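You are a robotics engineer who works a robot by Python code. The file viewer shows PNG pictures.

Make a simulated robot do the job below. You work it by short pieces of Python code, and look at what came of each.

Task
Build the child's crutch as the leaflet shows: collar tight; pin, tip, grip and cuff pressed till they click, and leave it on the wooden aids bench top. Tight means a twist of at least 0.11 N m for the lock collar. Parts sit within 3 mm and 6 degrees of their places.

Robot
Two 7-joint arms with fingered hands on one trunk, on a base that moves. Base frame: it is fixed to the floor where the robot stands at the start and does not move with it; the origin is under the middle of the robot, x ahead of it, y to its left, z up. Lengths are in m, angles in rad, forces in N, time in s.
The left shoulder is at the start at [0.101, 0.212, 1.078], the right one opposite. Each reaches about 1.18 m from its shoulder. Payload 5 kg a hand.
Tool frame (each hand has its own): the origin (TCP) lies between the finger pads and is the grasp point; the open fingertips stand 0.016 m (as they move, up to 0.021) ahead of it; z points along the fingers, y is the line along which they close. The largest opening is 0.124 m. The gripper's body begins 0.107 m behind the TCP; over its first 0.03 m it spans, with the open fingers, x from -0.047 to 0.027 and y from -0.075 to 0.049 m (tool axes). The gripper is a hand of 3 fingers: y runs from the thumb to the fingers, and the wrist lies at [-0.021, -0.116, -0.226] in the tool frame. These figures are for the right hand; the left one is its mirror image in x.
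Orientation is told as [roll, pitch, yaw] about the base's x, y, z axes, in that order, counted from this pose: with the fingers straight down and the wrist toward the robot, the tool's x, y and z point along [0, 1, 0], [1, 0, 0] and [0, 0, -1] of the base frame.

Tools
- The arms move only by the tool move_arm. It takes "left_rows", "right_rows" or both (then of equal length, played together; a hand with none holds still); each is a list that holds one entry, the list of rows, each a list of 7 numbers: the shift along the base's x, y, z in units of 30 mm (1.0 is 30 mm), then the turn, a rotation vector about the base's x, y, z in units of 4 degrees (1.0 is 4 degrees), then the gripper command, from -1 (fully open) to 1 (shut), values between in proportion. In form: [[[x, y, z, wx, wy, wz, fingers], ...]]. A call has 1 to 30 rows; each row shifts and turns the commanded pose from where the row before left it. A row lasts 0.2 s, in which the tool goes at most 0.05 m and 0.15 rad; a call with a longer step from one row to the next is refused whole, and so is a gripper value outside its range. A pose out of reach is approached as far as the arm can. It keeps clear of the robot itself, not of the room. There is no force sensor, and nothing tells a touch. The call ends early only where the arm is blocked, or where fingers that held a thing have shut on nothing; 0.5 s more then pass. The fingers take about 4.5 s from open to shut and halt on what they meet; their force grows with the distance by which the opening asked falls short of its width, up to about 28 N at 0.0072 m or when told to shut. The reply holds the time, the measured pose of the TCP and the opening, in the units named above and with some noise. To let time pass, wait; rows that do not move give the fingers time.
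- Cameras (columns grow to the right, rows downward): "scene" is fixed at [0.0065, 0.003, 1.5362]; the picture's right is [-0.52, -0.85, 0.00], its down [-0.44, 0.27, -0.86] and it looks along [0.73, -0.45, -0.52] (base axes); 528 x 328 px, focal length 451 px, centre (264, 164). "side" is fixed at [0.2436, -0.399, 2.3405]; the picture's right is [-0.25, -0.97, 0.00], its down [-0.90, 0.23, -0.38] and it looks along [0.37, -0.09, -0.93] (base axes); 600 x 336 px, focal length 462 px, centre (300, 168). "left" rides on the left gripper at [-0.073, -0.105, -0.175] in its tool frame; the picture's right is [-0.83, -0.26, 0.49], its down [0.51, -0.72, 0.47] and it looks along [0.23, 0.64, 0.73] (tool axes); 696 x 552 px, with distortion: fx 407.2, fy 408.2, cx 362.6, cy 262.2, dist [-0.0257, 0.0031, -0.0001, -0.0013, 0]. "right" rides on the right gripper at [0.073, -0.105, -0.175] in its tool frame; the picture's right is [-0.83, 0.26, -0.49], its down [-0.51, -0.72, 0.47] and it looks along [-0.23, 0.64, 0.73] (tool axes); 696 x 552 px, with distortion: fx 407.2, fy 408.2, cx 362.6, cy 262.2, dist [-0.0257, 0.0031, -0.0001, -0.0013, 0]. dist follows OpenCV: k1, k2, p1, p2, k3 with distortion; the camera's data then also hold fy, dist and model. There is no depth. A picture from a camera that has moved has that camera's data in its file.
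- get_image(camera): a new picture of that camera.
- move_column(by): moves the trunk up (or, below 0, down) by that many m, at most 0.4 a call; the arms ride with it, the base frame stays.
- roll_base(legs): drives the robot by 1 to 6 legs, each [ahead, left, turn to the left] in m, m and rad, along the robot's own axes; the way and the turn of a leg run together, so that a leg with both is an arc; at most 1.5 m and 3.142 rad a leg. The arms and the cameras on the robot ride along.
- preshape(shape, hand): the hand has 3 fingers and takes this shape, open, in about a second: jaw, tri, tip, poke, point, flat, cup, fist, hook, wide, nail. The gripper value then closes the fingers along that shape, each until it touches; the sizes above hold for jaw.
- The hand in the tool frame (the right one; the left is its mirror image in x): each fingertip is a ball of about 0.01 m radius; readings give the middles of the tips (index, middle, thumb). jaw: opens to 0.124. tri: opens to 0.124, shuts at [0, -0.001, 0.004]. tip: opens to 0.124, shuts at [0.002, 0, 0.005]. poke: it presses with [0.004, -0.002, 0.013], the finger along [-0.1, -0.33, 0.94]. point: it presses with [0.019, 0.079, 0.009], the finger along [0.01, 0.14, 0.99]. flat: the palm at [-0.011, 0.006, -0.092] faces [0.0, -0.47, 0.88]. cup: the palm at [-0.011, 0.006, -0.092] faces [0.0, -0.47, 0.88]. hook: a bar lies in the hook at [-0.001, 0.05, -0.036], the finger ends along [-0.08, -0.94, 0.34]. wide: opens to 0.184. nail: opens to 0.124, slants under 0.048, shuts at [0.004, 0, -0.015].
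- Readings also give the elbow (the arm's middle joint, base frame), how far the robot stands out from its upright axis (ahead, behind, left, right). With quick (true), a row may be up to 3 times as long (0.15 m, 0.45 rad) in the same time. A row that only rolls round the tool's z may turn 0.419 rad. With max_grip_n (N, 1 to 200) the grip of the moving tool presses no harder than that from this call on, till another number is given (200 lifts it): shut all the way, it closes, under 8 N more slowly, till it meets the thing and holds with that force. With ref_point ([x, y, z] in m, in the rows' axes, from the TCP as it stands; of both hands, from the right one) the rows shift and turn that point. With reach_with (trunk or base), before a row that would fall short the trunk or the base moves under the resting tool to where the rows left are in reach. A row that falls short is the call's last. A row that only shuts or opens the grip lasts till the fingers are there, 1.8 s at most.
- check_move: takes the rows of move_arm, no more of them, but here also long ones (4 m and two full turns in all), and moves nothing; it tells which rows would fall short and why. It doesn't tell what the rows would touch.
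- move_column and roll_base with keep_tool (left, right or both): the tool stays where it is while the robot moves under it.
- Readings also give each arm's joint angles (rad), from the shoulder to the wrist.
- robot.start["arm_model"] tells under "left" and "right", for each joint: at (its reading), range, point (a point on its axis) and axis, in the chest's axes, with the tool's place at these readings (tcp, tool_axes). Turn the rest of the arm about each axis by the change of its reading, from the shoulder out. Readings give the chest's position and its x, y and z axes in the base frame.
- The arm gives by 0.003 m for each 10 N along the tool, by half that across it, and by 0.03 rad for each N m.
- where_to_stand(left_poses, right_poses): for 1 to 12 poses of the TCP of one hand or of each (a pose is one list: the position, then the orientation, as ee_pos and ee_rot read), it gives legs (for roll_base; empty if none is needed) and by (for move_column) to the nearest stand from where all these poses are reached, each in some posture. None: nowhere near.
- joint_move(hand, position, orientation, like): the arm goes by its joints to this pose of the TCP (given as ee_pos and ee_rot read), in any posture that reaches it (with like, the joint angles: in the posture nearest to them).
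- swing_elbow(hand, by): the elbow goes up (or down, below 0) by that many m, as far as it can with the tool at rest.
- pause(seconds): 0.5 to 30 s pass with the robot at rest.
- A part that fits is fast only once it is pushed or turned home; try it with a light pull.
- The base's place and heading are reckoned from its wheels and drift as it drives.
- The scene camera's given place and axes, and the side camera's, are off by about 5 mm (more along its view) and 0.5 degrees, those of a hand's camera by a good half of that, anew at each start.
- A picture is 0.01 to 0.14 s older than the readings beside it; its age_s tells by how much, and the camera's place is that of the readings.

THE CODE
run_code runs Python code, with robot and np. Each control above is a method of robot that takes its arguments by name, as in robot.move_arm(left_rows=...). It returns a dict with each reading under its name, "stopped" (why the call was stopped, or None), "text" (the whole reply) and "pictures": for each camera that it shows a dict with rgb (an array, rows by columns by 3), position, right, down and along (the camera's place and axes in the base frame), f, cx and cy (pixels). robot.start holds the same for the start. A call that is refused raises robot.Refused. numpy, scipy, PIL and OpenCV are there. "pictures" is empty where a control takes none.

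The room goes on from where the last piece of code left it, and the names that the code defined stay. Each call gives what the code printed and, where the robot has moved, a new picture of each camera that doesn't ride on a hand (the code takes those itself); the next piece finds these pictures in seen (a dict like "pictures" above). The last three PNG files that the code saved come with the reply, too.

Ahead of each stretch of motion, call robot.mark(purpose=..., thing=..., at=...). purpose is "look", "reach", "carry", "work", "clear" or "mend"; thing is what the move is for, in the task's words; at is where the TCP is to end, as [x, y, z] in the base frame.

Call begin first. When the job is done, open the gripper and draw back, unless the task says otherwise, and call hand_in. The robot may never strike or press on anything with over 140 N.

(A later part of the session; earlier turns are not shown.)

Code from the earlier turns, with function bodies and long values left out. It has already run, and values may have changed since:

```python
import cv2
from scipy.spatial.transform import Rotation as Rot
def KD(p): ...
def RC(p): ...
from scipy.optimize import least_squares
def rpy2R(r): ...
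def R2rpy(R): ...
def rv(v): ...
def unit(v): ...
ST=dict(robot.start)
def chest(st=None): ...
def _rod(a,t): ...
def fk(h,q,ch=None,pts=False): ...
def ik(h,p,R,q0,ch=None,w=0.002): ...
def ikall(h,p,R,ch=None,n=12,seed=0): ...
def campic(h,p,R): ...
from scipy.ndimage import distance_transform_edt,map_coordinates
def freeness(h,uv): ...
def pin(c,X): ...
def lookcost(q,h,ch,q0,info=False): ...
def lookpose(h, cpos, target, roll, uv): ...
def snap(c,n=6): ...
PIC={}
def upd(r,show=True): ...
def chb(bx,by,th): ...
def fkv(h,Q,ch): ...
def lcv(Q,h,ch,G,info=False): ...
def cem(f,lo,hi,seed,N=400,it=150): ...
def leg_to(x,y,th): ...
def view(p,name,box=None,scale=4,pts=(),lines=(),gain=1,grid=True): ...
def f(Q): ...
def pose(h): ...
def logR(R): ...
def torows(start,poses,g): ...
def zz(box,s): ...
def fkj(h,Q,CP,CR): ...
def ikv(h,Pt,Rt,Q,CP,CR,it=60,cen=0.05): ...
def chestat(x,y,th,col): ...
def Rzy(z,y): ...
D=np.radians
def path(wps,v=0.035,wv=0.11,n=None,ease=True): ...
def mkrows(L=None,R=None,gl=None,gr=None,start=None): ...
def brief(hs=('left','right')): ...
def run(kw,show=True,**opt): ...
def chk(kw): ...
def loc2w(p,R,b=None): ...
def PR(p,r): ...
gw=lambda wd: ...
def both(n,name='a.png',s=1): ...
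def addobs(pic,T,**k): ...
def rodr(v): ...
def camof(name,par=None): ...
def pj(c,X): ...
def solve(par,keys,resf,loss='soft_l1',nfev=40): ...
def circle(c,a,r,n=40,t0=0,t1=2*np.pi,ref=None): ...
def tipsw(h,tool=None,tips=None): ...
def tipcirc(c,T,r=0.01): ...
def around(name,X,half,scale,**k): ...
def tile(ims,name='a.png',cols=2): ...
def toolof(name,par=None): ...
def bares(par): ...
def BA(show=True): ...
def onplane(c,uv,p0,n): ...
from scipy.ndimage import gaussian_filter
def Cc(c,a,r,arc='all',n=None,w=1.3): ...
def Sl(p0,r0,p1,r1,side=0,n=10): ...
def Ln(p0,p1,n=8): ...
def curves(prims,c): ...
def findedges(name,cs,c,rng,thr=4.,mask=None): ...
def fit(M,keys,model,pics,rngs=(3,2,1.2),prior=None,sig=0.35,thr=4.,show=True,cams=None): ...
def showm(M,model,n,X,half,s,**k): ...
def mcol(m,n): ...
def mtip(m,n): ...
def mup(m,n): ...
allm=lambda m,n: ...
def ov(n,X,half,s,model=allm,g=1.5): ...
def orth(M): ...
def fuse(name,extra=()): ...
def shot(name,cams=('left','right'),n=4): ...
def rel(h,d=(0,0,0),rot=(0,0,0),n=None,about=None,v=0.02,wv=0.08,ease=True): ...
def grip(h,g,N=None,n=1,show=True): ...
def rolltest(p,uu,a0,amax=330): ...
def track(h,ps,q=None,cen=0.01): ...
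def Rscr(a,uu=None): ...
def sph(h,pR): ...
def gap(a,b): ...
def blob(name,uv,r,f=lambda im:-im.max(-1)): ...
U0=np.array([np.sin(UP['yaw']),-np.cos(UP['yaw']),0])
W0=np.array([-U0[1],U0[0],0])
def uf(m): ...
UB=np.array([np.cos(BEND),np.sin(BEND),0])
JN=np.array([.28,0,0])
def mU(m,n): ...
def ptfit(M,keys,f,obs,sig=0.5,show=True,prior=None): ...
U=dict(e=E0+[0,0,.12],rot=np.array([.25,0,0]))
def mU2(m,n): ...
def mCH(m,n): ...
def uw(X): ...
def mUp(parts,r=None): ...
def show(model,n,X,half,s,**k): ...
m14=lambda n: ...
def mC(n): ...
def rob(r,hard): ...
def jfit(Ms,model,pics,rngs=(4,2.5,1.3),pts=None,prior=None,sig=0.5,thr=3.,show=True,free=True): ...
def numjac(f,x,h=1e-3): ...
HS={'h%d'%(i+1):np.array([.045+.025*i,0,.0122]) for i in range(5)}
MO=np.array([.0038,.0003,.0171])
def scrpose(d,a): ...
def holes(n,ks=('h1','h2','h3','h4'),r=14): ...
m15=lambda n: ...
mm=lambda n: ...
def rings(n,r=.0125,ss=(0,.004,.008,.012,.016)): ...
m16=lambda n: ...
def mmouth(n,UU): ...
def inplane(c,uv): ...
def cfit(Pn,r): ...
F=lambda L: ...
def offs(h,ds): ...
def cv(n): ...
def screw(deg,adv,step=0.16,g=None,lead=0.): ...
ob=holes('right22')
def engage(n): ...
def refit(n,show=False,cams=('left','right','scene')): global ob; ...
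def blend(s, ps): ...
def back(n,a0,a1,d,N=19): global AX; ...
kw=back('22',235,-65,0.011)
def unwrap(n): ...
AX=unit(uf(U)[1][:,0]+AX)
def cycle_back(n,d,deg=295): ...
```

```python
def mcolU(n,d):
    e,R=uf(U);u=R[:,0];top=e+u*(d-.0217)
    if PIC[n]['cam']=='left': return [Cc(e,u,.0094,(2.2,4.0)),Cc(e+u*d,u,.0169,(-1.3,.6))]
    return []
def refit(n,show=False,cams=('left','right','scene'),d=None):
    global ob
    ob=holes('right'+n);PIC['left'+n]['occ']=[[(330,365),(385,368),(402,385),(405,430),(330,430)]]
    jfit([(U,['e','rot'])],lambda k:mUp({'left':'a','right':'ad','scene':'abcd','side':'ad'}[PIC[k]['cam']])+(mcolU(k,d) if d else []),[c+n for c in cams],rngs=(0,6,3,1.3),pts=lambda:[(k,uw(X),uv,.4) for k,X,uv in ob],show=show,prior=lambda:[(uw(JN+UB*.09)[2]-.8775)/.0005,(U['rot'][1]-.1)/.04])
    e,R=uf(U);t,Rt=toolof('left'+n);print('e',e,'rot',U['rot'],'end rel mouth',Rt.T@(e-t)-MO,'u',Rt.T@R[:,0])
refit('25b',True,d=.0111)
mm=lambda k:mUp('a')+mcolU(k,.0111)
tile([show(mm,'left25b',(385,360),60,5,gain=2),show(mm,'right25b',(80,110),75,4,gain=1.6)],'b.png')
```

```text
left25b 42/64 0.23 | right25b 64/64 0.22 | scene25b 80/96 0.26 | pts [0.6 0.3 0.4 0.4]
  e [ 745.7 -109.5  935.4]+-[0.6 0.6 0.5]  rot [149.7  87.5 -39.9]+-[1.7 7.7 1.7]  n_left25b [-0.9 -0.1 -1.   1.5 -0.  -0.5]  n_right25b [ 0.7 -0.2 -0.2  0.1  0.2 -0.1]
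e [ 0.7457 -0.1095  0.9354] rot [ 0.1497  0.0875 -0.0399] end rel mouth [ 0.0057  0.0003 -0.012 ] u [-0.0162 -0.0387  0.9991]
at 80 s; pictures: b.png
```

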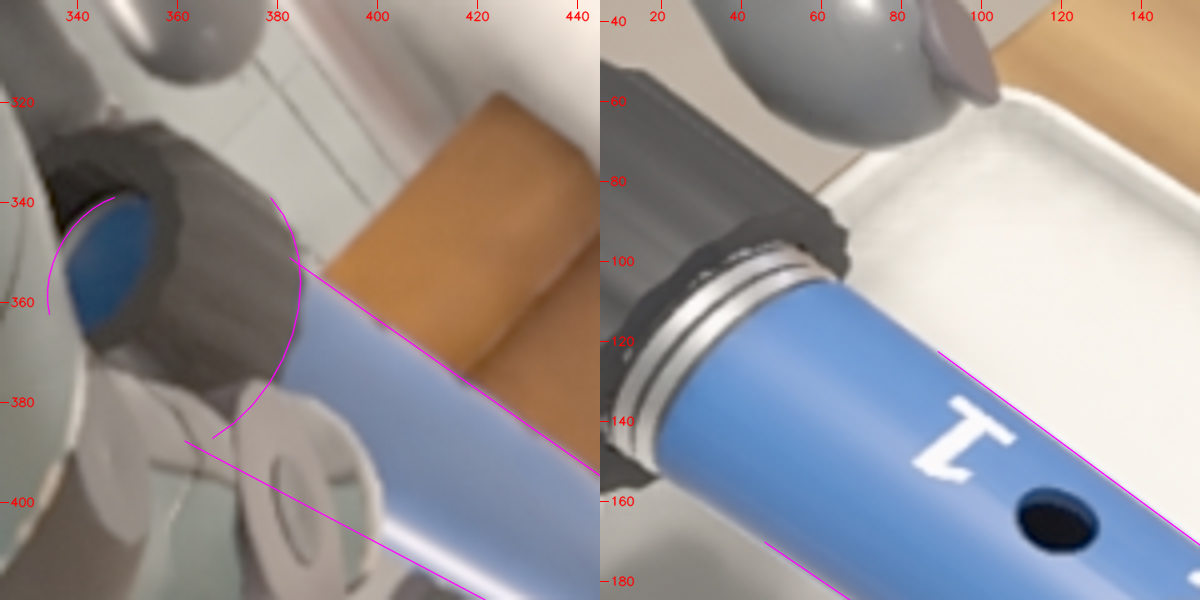

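```python
def recentre(n,d,k=1.):
    global AX
    s=toolof('left'+n);e,R=uf(U);AX=R[:,0].copy();Rn=Rot.align_vectors([AX],[s[1][:,2]])[0].as_matrix()@s[1];tg=(e+AX*d-Rn@MO,Rn)
    run(mkrows(path([s,(s[0]+(tg[0]-s[0])*k,Rn)],n=2),start={'left':s}),show=False)
recentre('25b',.0112,.9)
grip('left',1,10,n=2)
run(screw(295,0.0017,step=.24));shot('25',('left','right','scene'));print(engage('right25'));refit('25')
tile([unwrap('right25b'),unwrap('right25'),around('left25',(365,345),37,5,gain=2.2,grid=False)],'b.png',cols=3)
```

```text
t 82.2 left width 0.0254 [[-0.0086, 0.0203, 0.0048], [0.0159, 0.0246, 0.0034], [0.0002, -0.0224, 0.0035]]
t 87.4 stopped: None
left [0.7435, -0.1056, 0.9336] [1.384, -0.681, -3.007] w 0.0235 q [1.096, 0.314, -0.288, 0.946, 2.288, -2.0, -2.356] elb [0.405, 0.1316, 0.9374]
left joints allow a turn about the tool's z of : [0.524, -5.585]
[ 3.5 14.8]
e [ 0.747  -0.1095  0.9376] rot [ 0.1595  0.0602 -0.053 ] end rel mouth [ 0.001   0.0001 -0.0137] u [-0.0269  0.0071  0.9996]
at 87 s; pictures: scene, side, b.png
```

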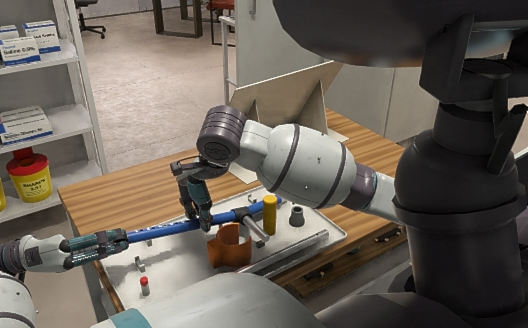

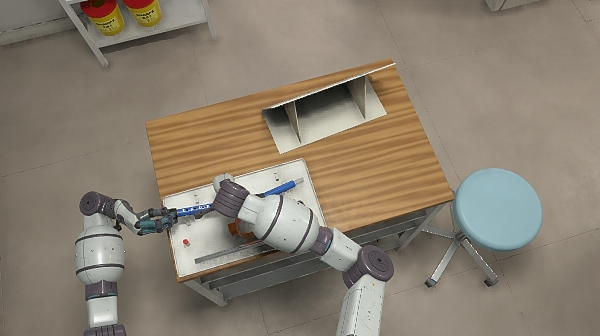

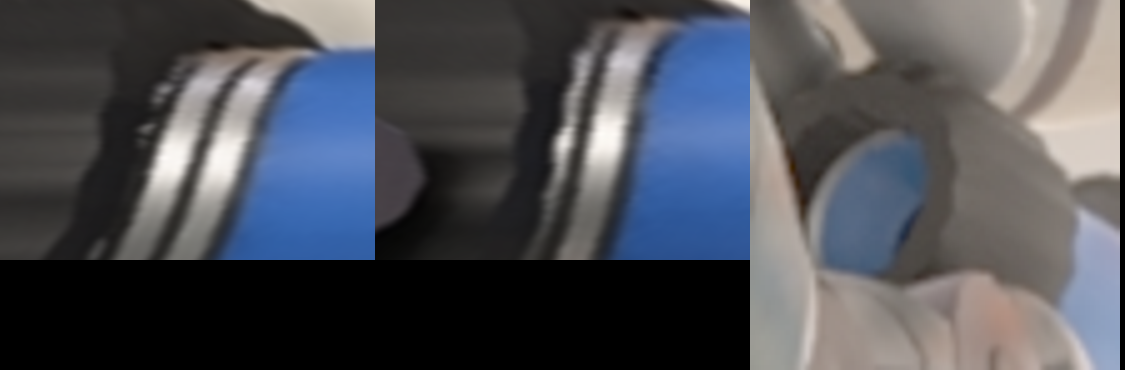

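```python
def unwrap(n):
    c=camof(n);e,R=uf(U);d=c['position']-e;d=unit(d-R[:,0]*(d@R[:,0]));ss=np.arange(.006,.021,.00004);A=np.linspace(-1,1,260)
    X=np.array([e+ss[:,None]*R[:,0]+.0123*(rv(R[:,0]*a)@d) for a in A]);uv=pj(c,X.reshape(-1,3));im=PIC[n]['rgb']
    return np.clip(np.stack([map_coordinates(im[...,k],[uv[:,1],uv[:,0]],order=3) for k in range(3)],1).reshape(len(A),len(ss),3),0,255).astype(np.uint8)
cycle_back('26',0.0142)
AX=uf(U)[1][:,0].copy()
grip('left',1,10,n=2)
run(screw(295,0.0017,step=.24));shot('26',('left','right','scene'));refit('26');print(ST['left_fingertips'])
tile([unwrap('right26b'),unwrap('right26'),around('left26',(365,345),37,5,gain=2.2,grid=False)],'b.png',cols=3)
```

```text
e [ 0.7462 -0.1093  0.9363] rot [ 0.1549  0.0697 -0.0505] end rel mouth [-0.0001  0.0003 -0.0133] u [-0.0179  0.0081  0.9998]
e [ 0.7466 -0.1097  0.9365] rot [ 0.1544  0.074  -0.0467] end rel mouth [ 0.0009 -0.0015 -0.0126] u [-0.0015  0.0075  1.    ]
t 94.2 left width 0.0244 [[-0.0092, 0.0198, 0.0061], [0.0156, 0.0229, 0.0052], [-0.0001, -0.0259, 0.0042]]
t 100.2 stopped: stopped in row 23 (left hand): the held thing left the tool; the commanded pose is now the measured one
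left [0.7439, -0.1061, 0.9319] [1.37, -0.678, -3.005] w 0.0068 q [1.1, 0.325, -0.312, 0.951, 2.297, -1.993, -2.36] elb [0.4042, 0.1326, 0.9446]
left joints allow a turn about the tool's z of : [0.524, -5.585]
stopped in row 23 (left hand) : the held thing left the tool; the commanded pose is now the measured one
Traceback (most recent call last):
  File "code66", line 9, in <module>
    run(screw(295,0.0017,step=.24));shot('26',('left','right','scene'));refit('26');print(ST['left_fingertips'])
    ~~~^^^^^^^^^^^^^^^^^^^^^^^^^^^^
  File "code23", line 35, in run
    if r['stopped']: raise RuntimeError(r['stopped'])
                     ^^^^^^^^^^^^^^^^^^^^^^^^^^^^^^^^
RuntimeError: stopped in row 23 (left hand): the held thing left the tool; the commanded pose is now the measured one
at 100 s; pictures: scene, side
```

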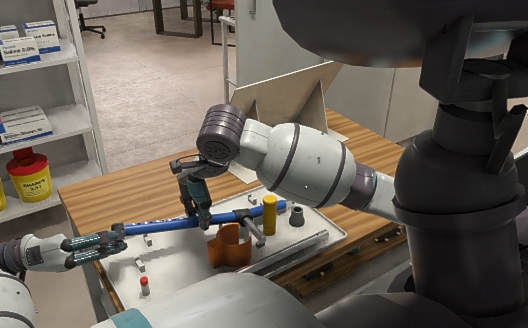

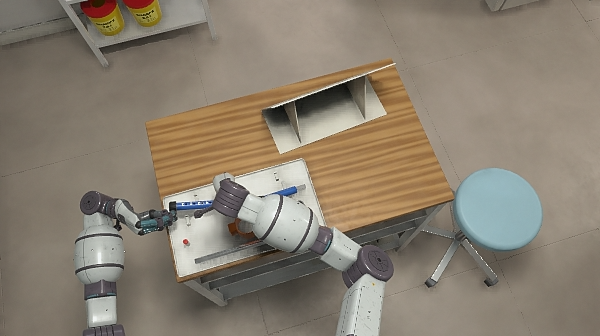

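```python
shot('26',('left','right','scene','side'));print(ST['left_fingertips'],ST['right_fingertips']);both('26')
tile([around('left26',(370,350),75,4,gain=2),around('right26',(100,90),100,3,gain=1.6),around('scene26',(125,238),37,8,gain=1.5),around('scene26',(245,222),50,6,gain=1.2)],'b.png')
```

```text
[[-0.0079, 0.0059, 0.0027], [0.0155, 0.0107, 0.003], [-0.0022, -0.009, 0.0028]] [[0.0074, 0.0207, 0.0054], [-0.0153, 0.0188, 0.0049], [0.0017, -0.0189, 0.0025]]
at 100 s; pictures: a.png, b.png
```

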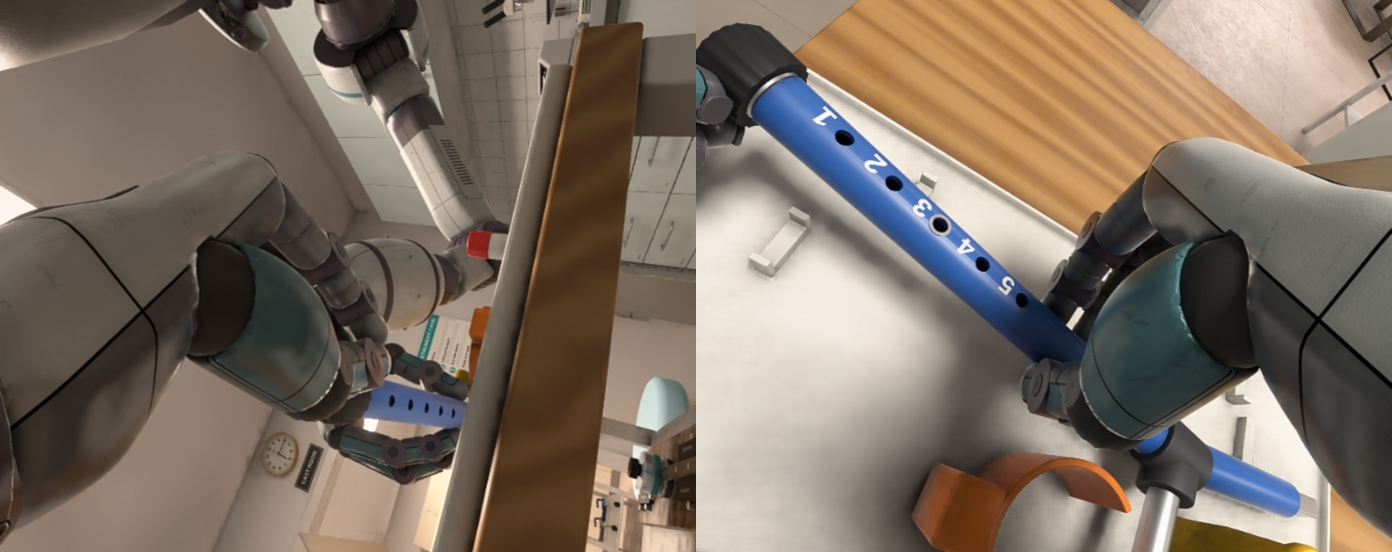

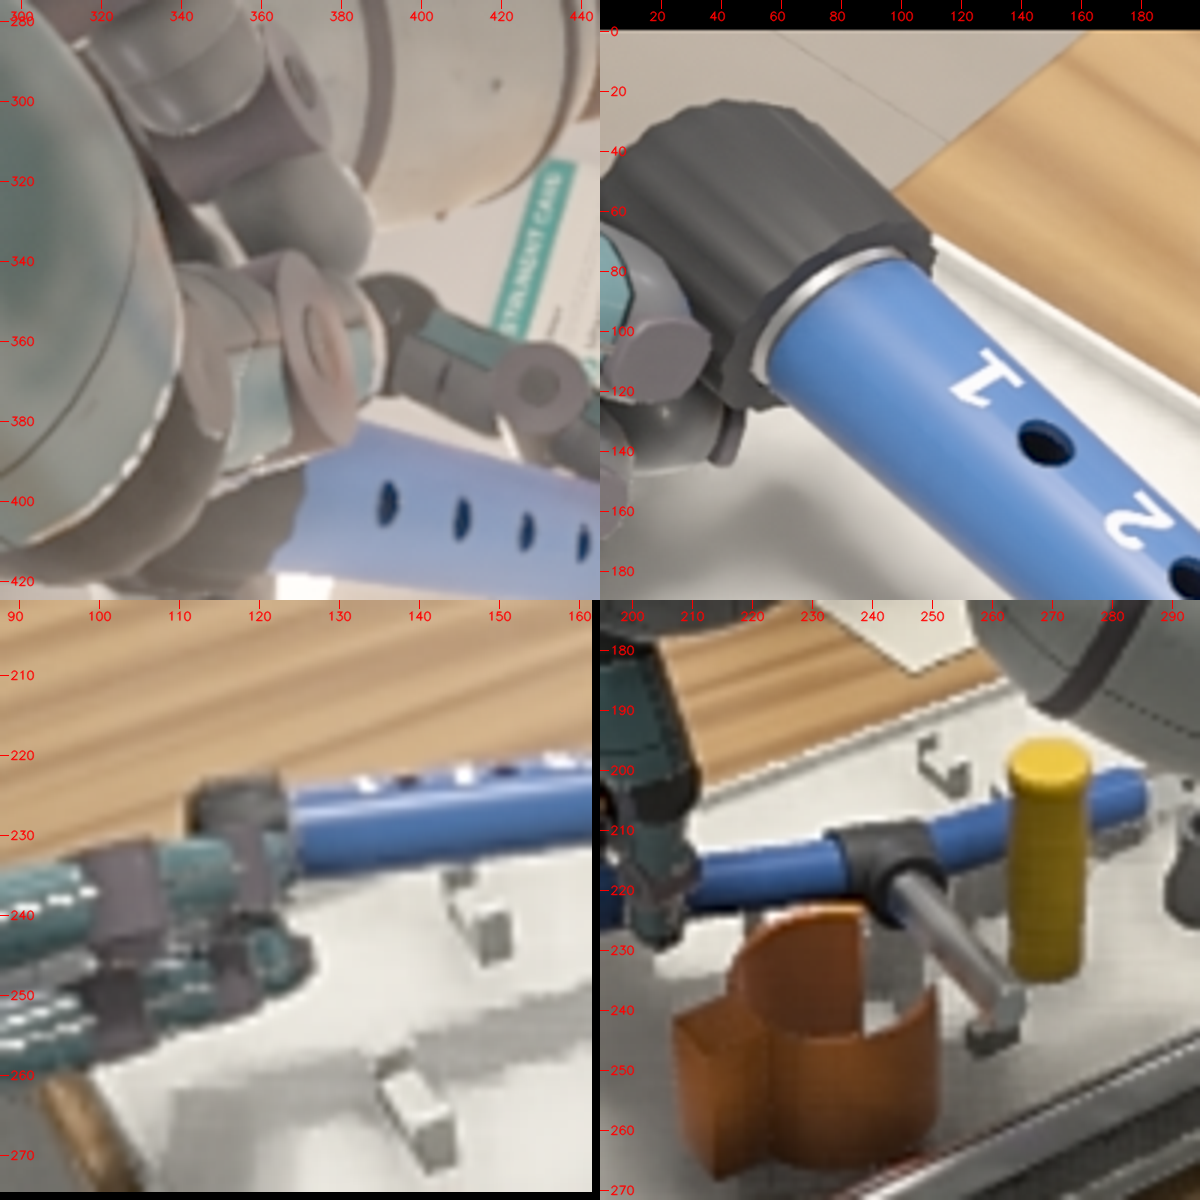

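```python
ob=[('right26',HS[k],blob('right26',v,14)) for k,v in dict(h1=(148,137),h2=(198,182),h3=(243,225),h4=(286,264)).items()]
ptfit(U,['e','rot'],uf,ob+[('scene26',(.016,0,0),(123.5,230.5)),('scene26',(.28,-.11,0),(261.5,239)),('scene26',(.28,0,0),(242,214))])
PIC['left26']['occ']=[[(300,300),(395,330),(392,375),(375,392),(300,420)]]
m26=lambda k:mUp({'left':'a','right':'adt','scene':'abcd','side':'ad'}[PIC[k]['cam']])
jfit([(U,['e','rot'])],m26,[c+'26' for c in ('left','right','scene','side')],rngs=(6,3,1.3),pts=lambda:[(k,uw(X),uv,.4) for k,X,uv in ob])
e,R=uf(U);t,Rt=toolof('left26');print('end rel mouth',Rt.T@(e-t)-MO,'u',R[:,0],'pad',uw(JN+UB*.09),'peg',uw(JN+UB*.165),'stub',uw([.28,-.09,0]),uw([.28,-.11,0]))
t,Rt=toolof('right26');print('in R',Rt.T@(uw([.18,0,0])-t),Rt.T@R[:,0])
tile([show(m26,'left26',(420,400),75,4,gain=1.6),show(m26,'scene26',(200,225),100,3),show(m26,'right26',(520,470),100,3),show(m26,'side26',(240,205),75,4)],'b.png')
```

```text
[ 0.1  0.1 -0.  -0.2 -0.5  0.2  0.3 -0.2  0.  -0.1  0.5  0.1  0.   0.1] {'e': array([ 770.6, -110.4,  941. ]), 'rot': array([ 154.3,   92.4, -166.5])}
left26 32/40 0.22 | right26 76/76 0.16 | scene26 82/96 0.27 | side26 54/64 0.21 | pts [0.4 0.3 0.5 0.2]
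  e [ 769.4 -110.6  942.9]+-[0.5 0.7 0.6]  rot [ 179.7  116.5 -155.1]+-[2.6 8.6 1.8]  n_left26 [-0.  -0.   0.1  0.  -0.2  0.8]  n_right26 [-0.4 -0.3 -0.1 -0.3  0.2 -0.8]
end rel mouth [ 0.0214 -0.0129 -0.0144] u [-0.1146 -0.9779 -0.1749] pad [ 0.7504 -0.4717  0.8759] peg [ 0.7613 -0.5443  0.8609] stub [ 0.6484 -0.376   0.9048] [ 0.6286 -0.3741  0.9072]
in R [0.0009 0.0011 0.0045] [-0.9739 -0.1164  0.1948]
at 100 s; pictures: b.png
```

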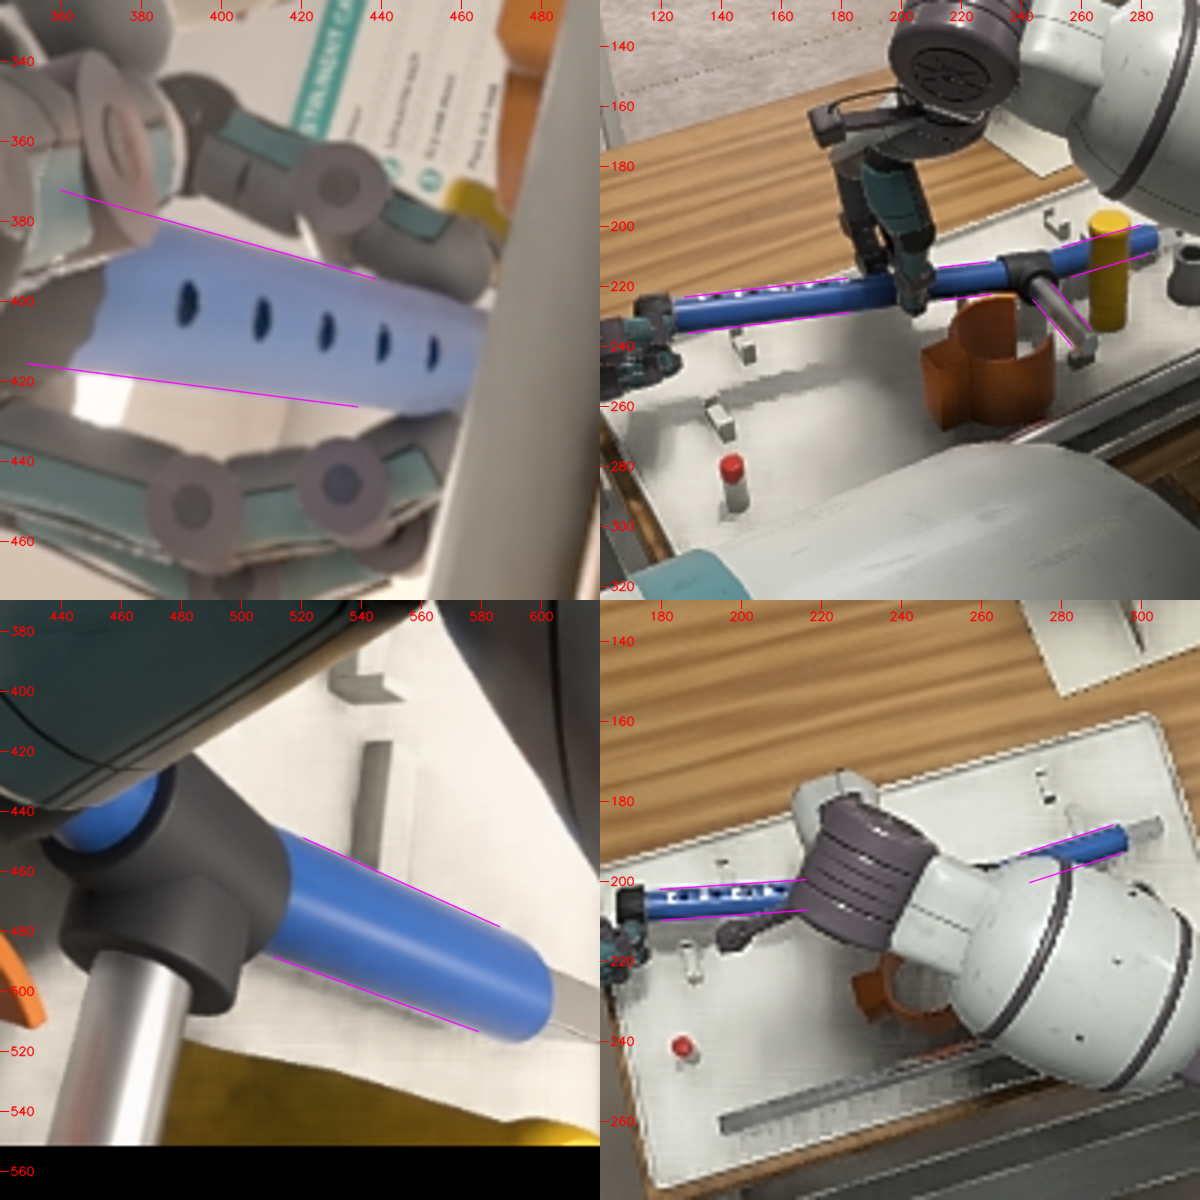

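```python
s=toolof('left26');c0=s[0]+s[1]@MO;AX=s[1][:,2].copy();c1=e-R[:,0]*.016
N=19;S=np.r_[0,0,np.cumsum(np.r_[.45,np.ones(N-4),.45])];S/=S[-1]
cs=[c0-AX*.012,c0-AX*.028]+[c0-AX*.03+(c1-c0+AX*.03)*x*.6 for x in S[2:]]
ps=[(c_-rv(-AX*D(295)*x)@s[1]@MO,rv(-AX*D(295)*x)@s[1]) for c_,x in zip(cs,S)]
robot.mark(purpose='mend',thing='lock collar',at=ps[-1][0].tolist())
kw=mkrows(ps,gl=[gw(.007),gw(.007)]+[gw(.042)]*(N-2),start={'left':s})
try: run(kw)
except robot.Refused as ex: print(ex)
else:
    shot('27',('left','right','scene','side'));both('27')
```

```text
row 7 steps farther than a row can; nothing moved
at 100 s; pictures: scene, side
```

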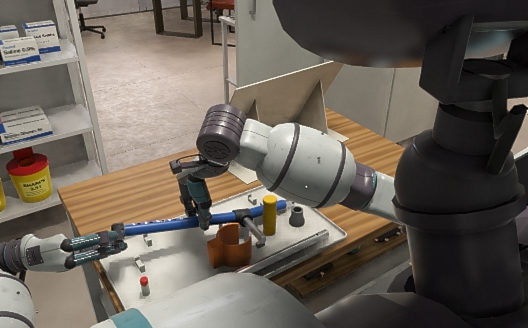

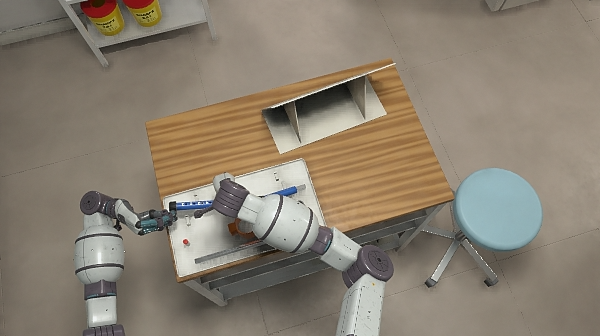

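```python
cE=c0-AX*.03+(c1-c0+AX*.03)*.6
ps=[(c_-s[1]@MO,s[1]) for c_ in (c0-AX*.012,c0-AX*.028,cE)];ps+=[(ps[-1][0],rv(-AX*D(295)*x)@s[1]) for x in S[2:]]
kw=mkrows(ps,gl=[1,1]+[gw(.042)]*(len(ps)-2),start={'left':s})
run(kw);shot('27',('left','right','scene','side'));both('27')
```

```text
t 105.1 stopped: None
left [0.7603, -0.0775, 0.9418] [1.39, 0.432, 3.075] w 0.0409 q [1.621, 0.724, -1.428, 1.152, 2.508, -1.665, 2.62] elb [0.4473, 0.2836, 1.1428]
left joints allow a turn about the tool's z of : [5.585, -0.524]
at 105 s; pictures: scene, side, a.png
```

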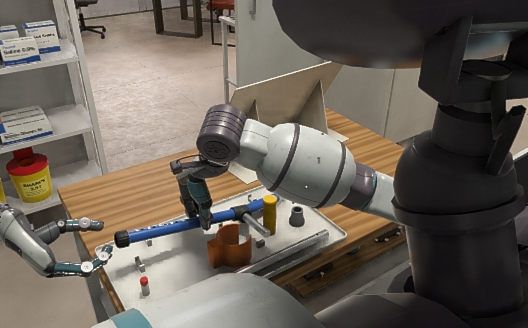

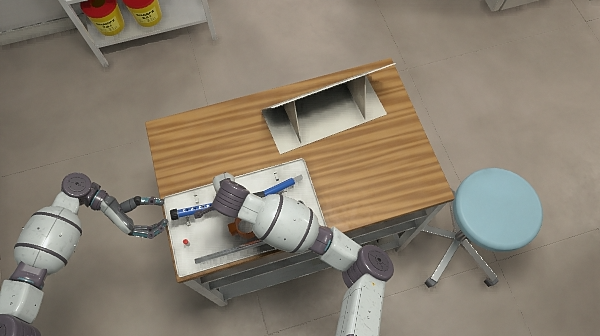

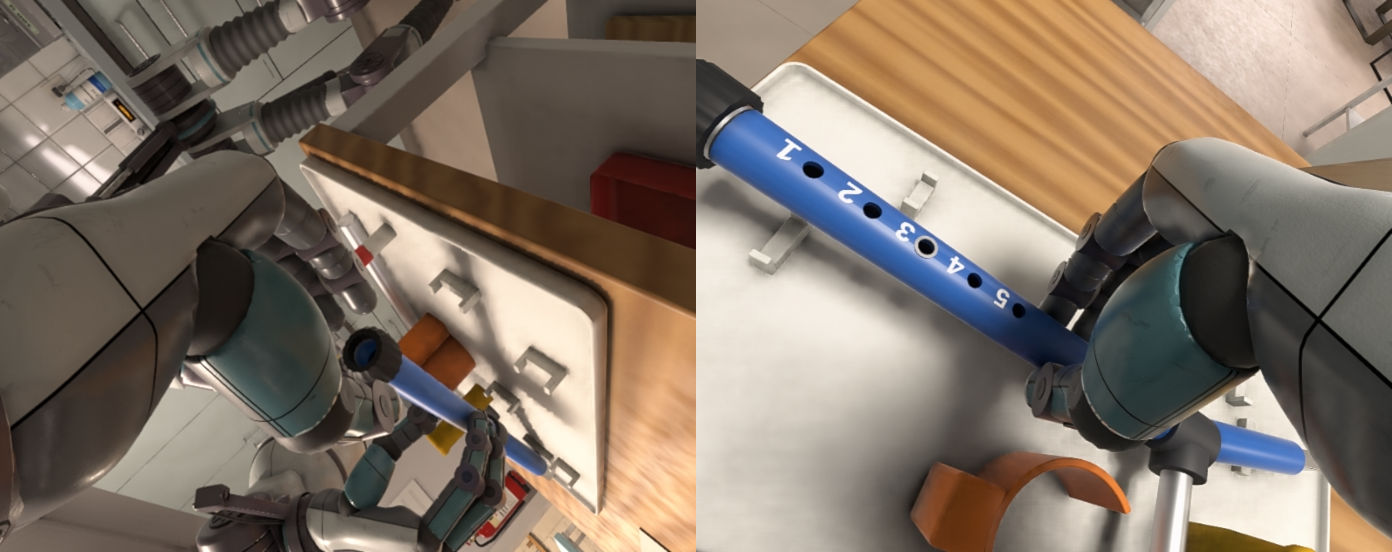

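```python
ob=[('right27',HS[k],blob('right27',v,14)) for k,v in dict(h1=(117,170),h2=(176,210),h3=(230,247),h4=(279,280)).items()]
ptfit(U,['e','rot'],uf,ob+[('left27',(-.0075,0,0),(363,350)),('scene27',(.016,0,0),(128,238))],prior=lambda m:[(m['rot'][1]-.1)/.05])
refit('27',True,d=.0142)
s=toolof('left27');e,R=uf(U);AX=R[:,0].copy();tg=scrpose(.016,-62);pre=scrpose(-.008,-62)
robot.mark(purpose='mend',thing='lock collar',at=tg[0].tolist())
run(mkrows(path([s,pre],n=3)+path([pre,tg],n=3),start={'left':s}));shot('28',('left','right','scene'));refit('28',d=.0142)
mm=lambda k:mUp('a')+mcolU(k,.0142)
tile([show(mm,'left28',(385,360),60,5,gain=2),show(mm,'right28',(80,110),75,4,gain=1.6)],'b.png')
```

```text
[ 0.4 -0.2  0.1 -0.2 -0.3  0.4  0.2  0.1 -0.3 -0.8 -1.  -1.1 -1.2] {'e': array([ 746.1, -110.7,  939.8]), 'rot': array([150.8, -17.6, -33.8])}
left27 54/64 0.21 | right27 64/64 0.24 | scene27 76/96 0.21 | pts [0.5 0.2 0.6 0.4]
  e [ 744.6 -110.4  940. ]+-[0.6 0.6 0.5]  rot [160.9 100.2 -17.5]+-[1.7 7.8 1.7]  n_left27 [-0.5 -0.3 -0.4  0.9  0.  -0.4]  n_right27 [ 0.3  0.2 -0.4 -0.1 -0.  -0. ]
e [ 0.7446 -0.1104  0.94  ] rot [ 0.1609  0.1002 -0.0175] end rel mouth [0.0059 0.0113 0.0153] u [-0.0065 -0.0147  0.9999]
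t 106.7 stopped: None
left [0.7465, -0.1096, 0.9366] [1.395, 0.486, 3.081] w 0.0409 q [1.599, 0.737, -1.412, 1.25, 2.478, -1.566, 2.625] elb [0.4416, 0.2874, 1.1358]
left joints allow a turn about the tool's z of : [2.269, -0.524]
e [ 0.748  -0.1097  0.9396] rot [ 0.1616  0.0958 -0.0372] end rel mouth [-0.0021 -0.0031 -0.0176] u [-0.0004  0.0189  0.9998]
at 107 s; pictures: scene, side, b.png
```

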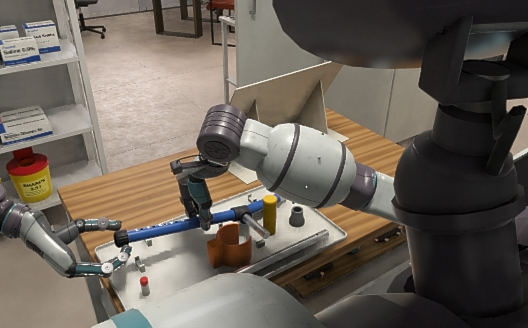

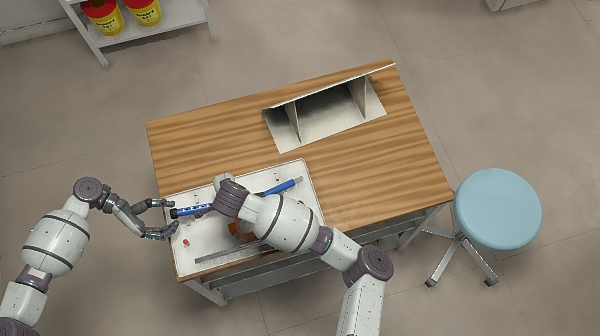

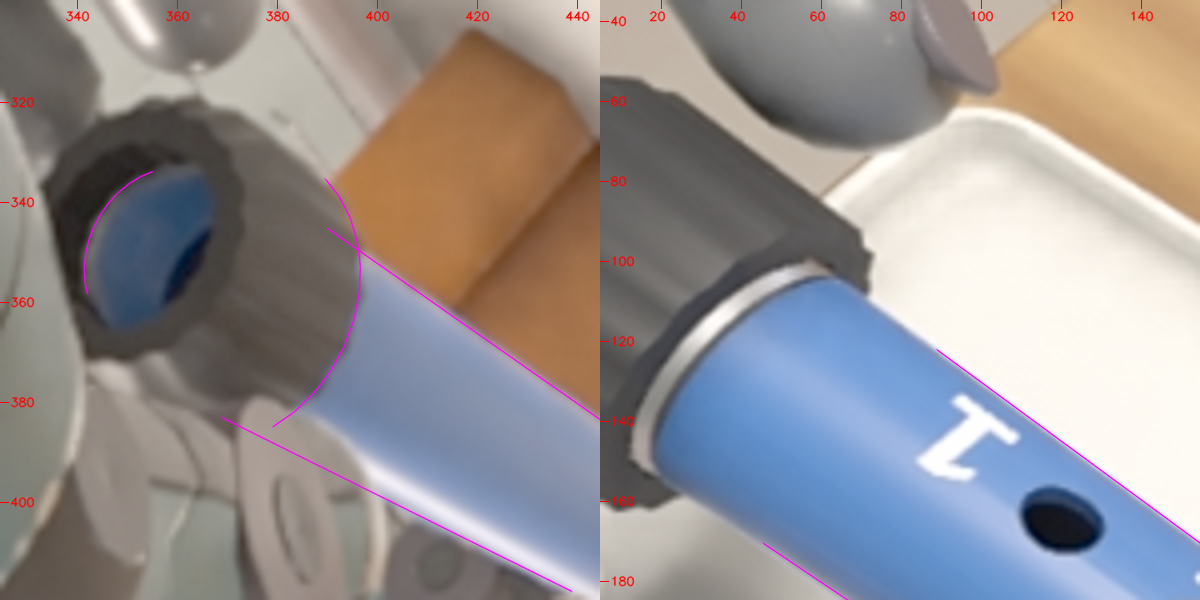

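```python
def twist(n0,n1,polys):
    # small rigid motion of a hand camera between two pictures, from the still background
    c=camof(n0);g=[cv2.cvtColor(np.clip(PIC[n]['rgb'],0,255).astype(np.float32),cv2.COLOR_RGB2GRAY) for n in (n0,n1)]
    m=np.zeros(g[0].shape,np.uint8)
    for p_ in polys: cv2.fillPoly(m,[np.array(p_)],1)
    g=[gaussian_filter(np.log(x+10),1.2)-gaussian_filter(np.log(x+10),5) for x in g];gy,gx=np.gradient(g[0]);mag=np.hypot(gx,gy)*m
    ys,xs=np.where(mag>np.percentile(mag[m>0],75));K,Dd=KD(c);nn=cv2.undistortPoints(np.c_[xs,ys].astype(float)[:,None],K,Dd)[:,0];d=np.c_[nn,np.ones(len(nn))]@c['R'];o=c['position']
    X=o+d*((.852-o[2])/np.minimum(d[:,2],-1e-3))[:,None];tw=(X[:,:2]-[.55,-.075])@np.array([W0[:2],U0[:2]]).T;on=(tw[:,0]>-.005)&(tw[:,0]<.605)&(tw[:,1]>-.005)&(tw[:,1]<.96)
    X[~on]=(o+d*np.minimum((0-o[2])/np.minimum(d[:,2],-1e-3),3)[:,None])[~on];t=toolof(n0)[0];uv0=pj(c,X)
    def r(x):
        uv=pj(c,(X-t-x[:3]*1e-3)@rodr(x[3:]*1e-3)+t)-uv0+np.c_[xs,ys];return (map_coordinates(g[1],[uv[:,1],uv[:,0]],order=1,mode='nearest')-g[0][ys,xs])/0.004
    s=least_squares(r,np.zeros(6),loss='cauchy',jac=lambda x:numjac(r,x,0.05));return s.x.round(2)
RP=[[(200,5),(690,5),(690,160),(620,160),(520,120),(450,130),(380,215),(300,170),(130,70)],[(5,200),(40,200),(300,380),(300,420),(200,440),(190,545),(5,545)]]
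for a_,b_ in (('right15','right16'),('right15','right19'),('right23','right24'),('right25b','right25')): print(a_,b_,twist(a_,b_,RP))
recentre('28',.0162)
grip('left',1,20,n=2);shot('29',('left','right'))
def step(n,deg,ref):
    run(screw(deg,0.002*deg/360,step=.2),show=False);shot(n,('left','right','scene'));refit(n)
    tw=twist('right'+ref,'right'+n,RP);print(ST['left_gripper_width'],ST['left_fingertips'],'twist',tw,'torque',round(tw[3:]@AX/30,3))
step('30',90,'29')
tile([unwrap('right29'),unwrap('right30'),around('left29',(365,345),37,5,gain=2.2,grid=False),around('left30',(365,345),37,5,gain=2.2,grid=False)],'b.png',cols=4)
```

```text
right15 right16 [ 0.06 -1.01 -0.23 -1.22  0.13 -1.43]
right15 right19 [-0.06 -1.68 -0.03 -2.47 -0.37 -5.34]
right23 right24 [-0.03 -0.   -0.08 -0.97 -0.57 -5.13]
right25b right25 [-0.04  0.1   0.55  0.72 -1.63 -0.46]
t 108.9 left width 0.0258 [[-0.0081, 0.0213, 0.0048], [0.0159, 0.0223, 0.0042], [0.0008, -0.0242, 0.0029]]
e [ 0.7376 -0.1128  0.9465] rot [0.1744 0.1329 0.0093] end rel mouth [ 0.008  -0.0116 -0.0135] u [-0.029   0.0315  0.9991]
0.0136 [[-0.0077, 0.0071, 0.0018], [0.0143, 0.0135, 0.0017], [-0.0014, -0.008, 0.0002]] twist [-0.4   0.44 -0.71 -0.55 -0.31  5.92] torque -0.022
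at 111 s; pictures: scene, side, b.png
```

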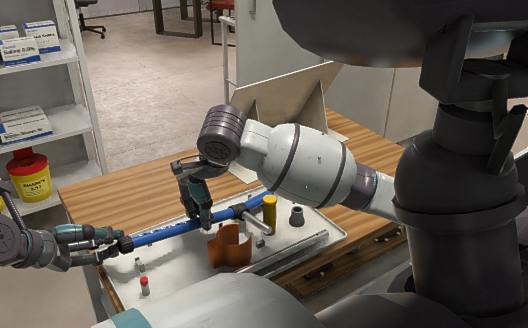

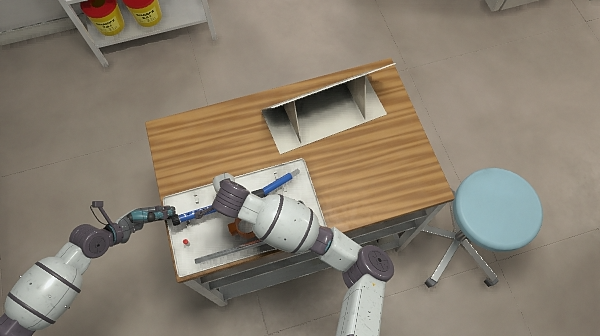

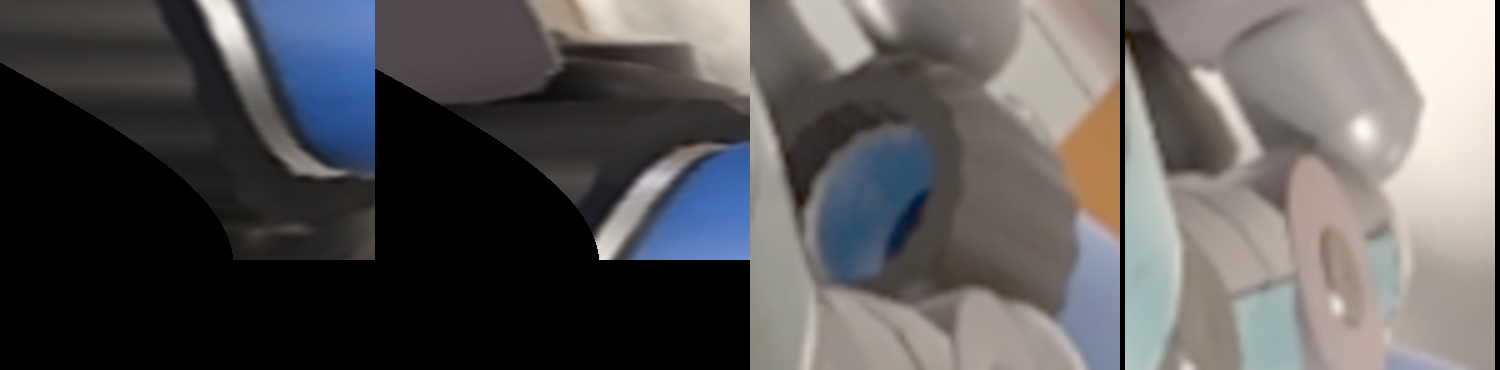

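```python
both('30');print(ST['right_fingertips']);brief()
tile([around('right27',(60,110),60,5,gain=1.8),around('right30',(50,130),60,5,gain=1.8)],'b.png')
```

```text
[[0.0075, 0.0176, 0.0038], [-0.0155, 0.0203, 0.0047], [-0.0023, -0.02, 0.0041]]
t 111.2 stopped: None
left [0.7527, -0.1081, 0.9424] [-1.227, 1.053, 0.309] w 0.0136 q [1.464, 1.005, -1.323, 1.791, 1.747, -0.682, 1.813] elb [0.3423, 0.3745, 1.1411]
right [0.7476, -0.2882, 0.9146] [0.003, 0.167, 0.048] w 0.0178 q [1.243, 0.515, -0.855, 1.857, 0.618, -1.662, 0.843] elb [0.4202, -0.6421, 1.0034]
at 111 s; pictures: a.png, b.png
```

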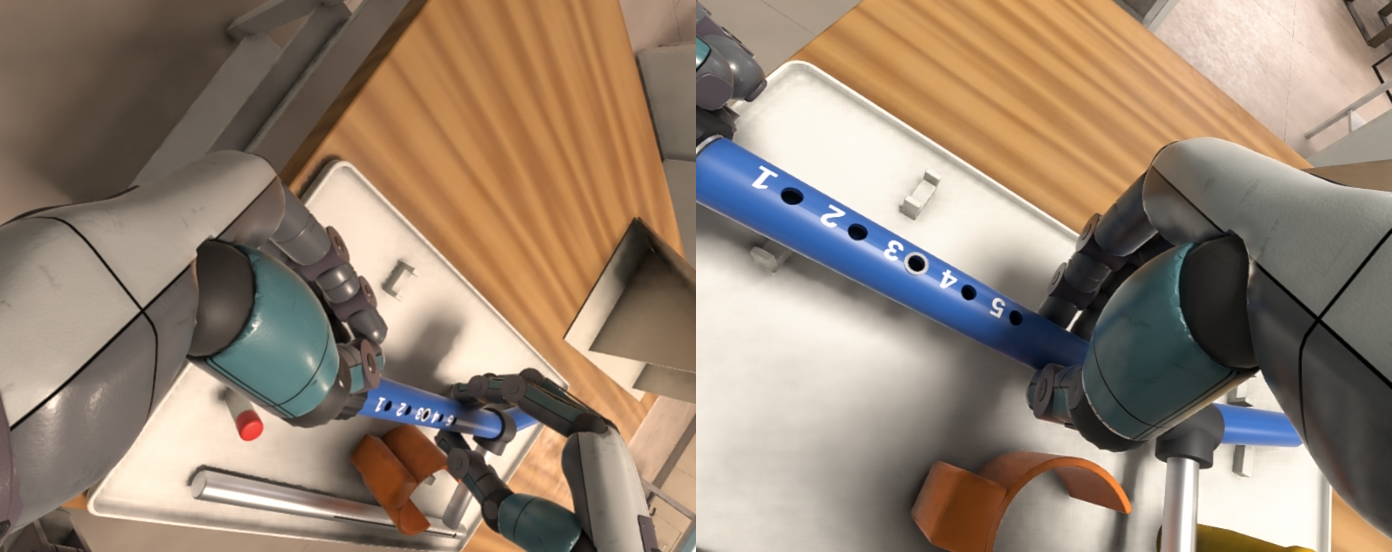

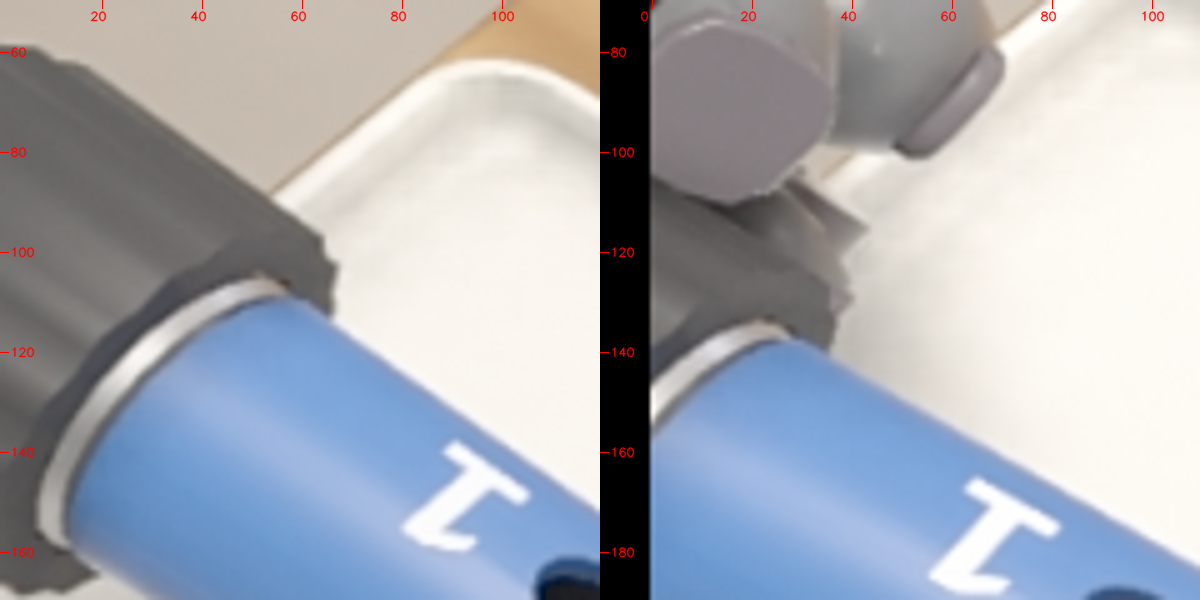

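```python
robot.mark(purpose='mend',thing='lock collar',at=pose('left')[0].tolist())
grip('left',gw(0.042),n=2);shot('31',('left','right','scene'))
def refit2(n,d=None):
    # wide search for the holes first
    global ob
    im=PIC['right'+n]['rgb'];from scipy.ndimage import label,center_of_mass
    L,k=label(im.max(-1)<45);cs=np.array([center_of_mass(L==i)[::-1] for i in range(1,k+1) if 60<(L==i).sum()<330]);c=camof('right'+n);o=[]
    for kk in ('h1','h2','h3','h4'):
        uv=pj(c,uw(HS[kk]))[0];o.append(('right'+n,HS[kk],cs[np.argmin(np.linalg.norm(cs-uv,axis=1))]))
    ptfit(U,['e','rot'],uf,o,prior=lambda m:[(m['rot'][1]-.1)/.02,(m['rot'][0]-.16)/.01],show=False);refit(n,d=d)
refit2('31',.014)
tile([show(mm,'left31',(385,360),60,5,gain=2),show(mm,'right31',(80,110),75,4,gain=1.6)],'b.png')
```

```text
t 112.7 left width 0.0412 [[-0.0086, 0.0317, 0.0051], [0.0157, 0.0312, 0.0045], [-0.0001, -0.032, 0.003]]
e [ 0.7593 -0.11    0.9396] rot [ 0.1638  0.1039 -0.1028] end rel mouth [-0.0085  0.0046 -0.0158] u [ 0.0607 -0.034   0.9976]
at 113 s; pictures: scene, side, b.png
```

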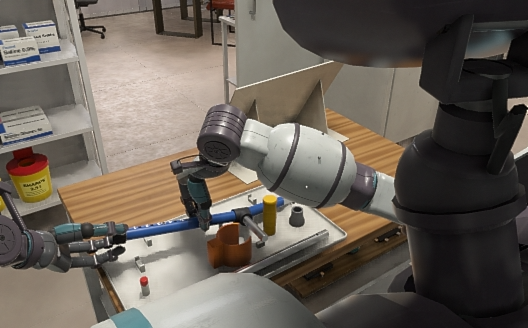

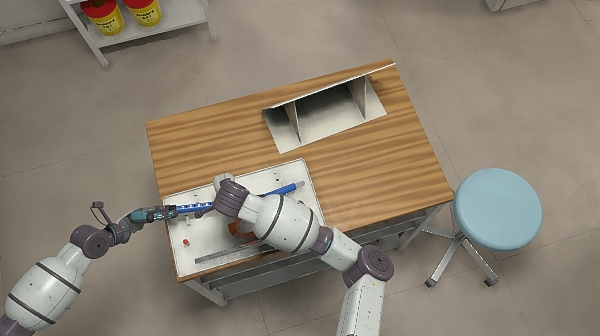

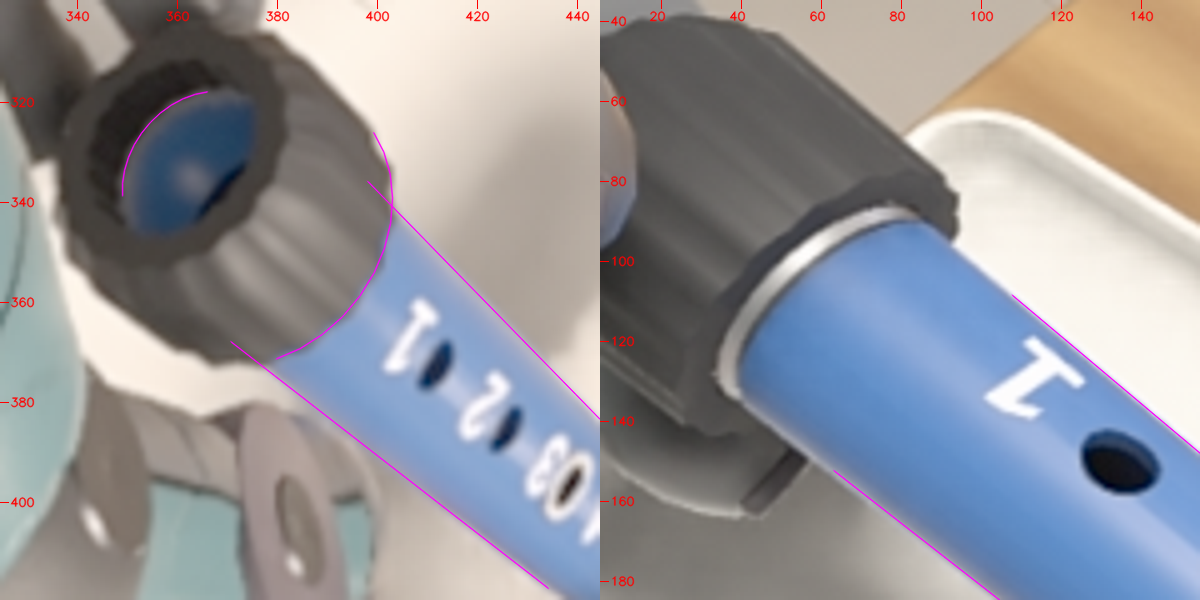

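```python
s=toolof('left31');e,R=uf(U);off=s[1].T@(e-s[0])-MO;off[2]=0
run(mkrows(rel('left',s[1]@off*.75,n=2)),show=False);shot('32',('left','right','scene'));refit2('32',.014)
e,R=uf(U);t,Rt=toolof('left32');assert np.linalg.norm((Rt.T@(e-t)-MO)[:2])<0.006
AX=Rt[:,2].copy()
grip('left',1,20,n=2);shot('33',('left','right','scene'));refit2('33',.014)
LP=[[(5,5),(690,5),(690,350),(560,350),(420,330),(380,250),(290,150),(220,135),(5,205)],[(140,470),(230,410),(280,450),(340,470),(345,545),(40,545)]]
def step(n,deg,ref):
    run(screw(deg,0,step=.1),show=False);shot(n,('left','right','scene'));refit2(n,.014)
    print(ST['left_gripper_width'],ST['left_fingertips'])
    for h,Pn,sg in (('right',RP,1),('left',LP,-1)):
        if h=='right': tw=twist(h+ref,h+n,Pn);print(h,'twist',tw,'torque',round(tw[3:]@AX/30,3))
robot.mark(purpose='work',thing='lock collar',at=pose('left')[0].tolist())
step('34',10,'33')
tile([around('left33',(375,355),50,6,gain=2.2),around('left34',(375,355),50,6,gain=2.2),around('right33',(80,110),75,4,gain=1.8),around('right34',(80,110),75,4,gain=1.8)],'b.png')
```

```text
e [ 0.7569 -0.1095  0.9393] rot [ 0.1619  0.1092 -0.0909] end rel mouth [ 0.0001  0.0003 -0.016 ] u [ 0.0496 -0.031   0.9983]
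t 115.3 left width 0.0249 [[-0.0086, 0.0204, 0.0053], [0.016, 0.0229, 0.0048], [-0.0007, -0.0233, 0.0034]]
e [ 0.7549 -0.1094  0.9391] rot [ 0.1615  0.0982 -0.0785] end rel mouth [ 0.0019 -0.0003 -0.0161] u [ 0.0393 -0.0248  0.9989]
e [ 0.7549 -0.1097  0.94  ] rot [ 0.1673  0.0531 -0.0838] end rel mouth [ 0.0012 -0.0006 -0.0156] u [ 0.0413 -0.0225  0.9989]
0.0245 [[-0.0086, 0.0204, 0.0053], [0.0164, 0.021, 0.0039], [-0.0028, -0.0228, 0.0043]]
right twist [ 0.4   0.01 -0.16  0.18 -4.63 -2.08] torque 0.164
at 116 s; pictures: scene, side, b.png
```

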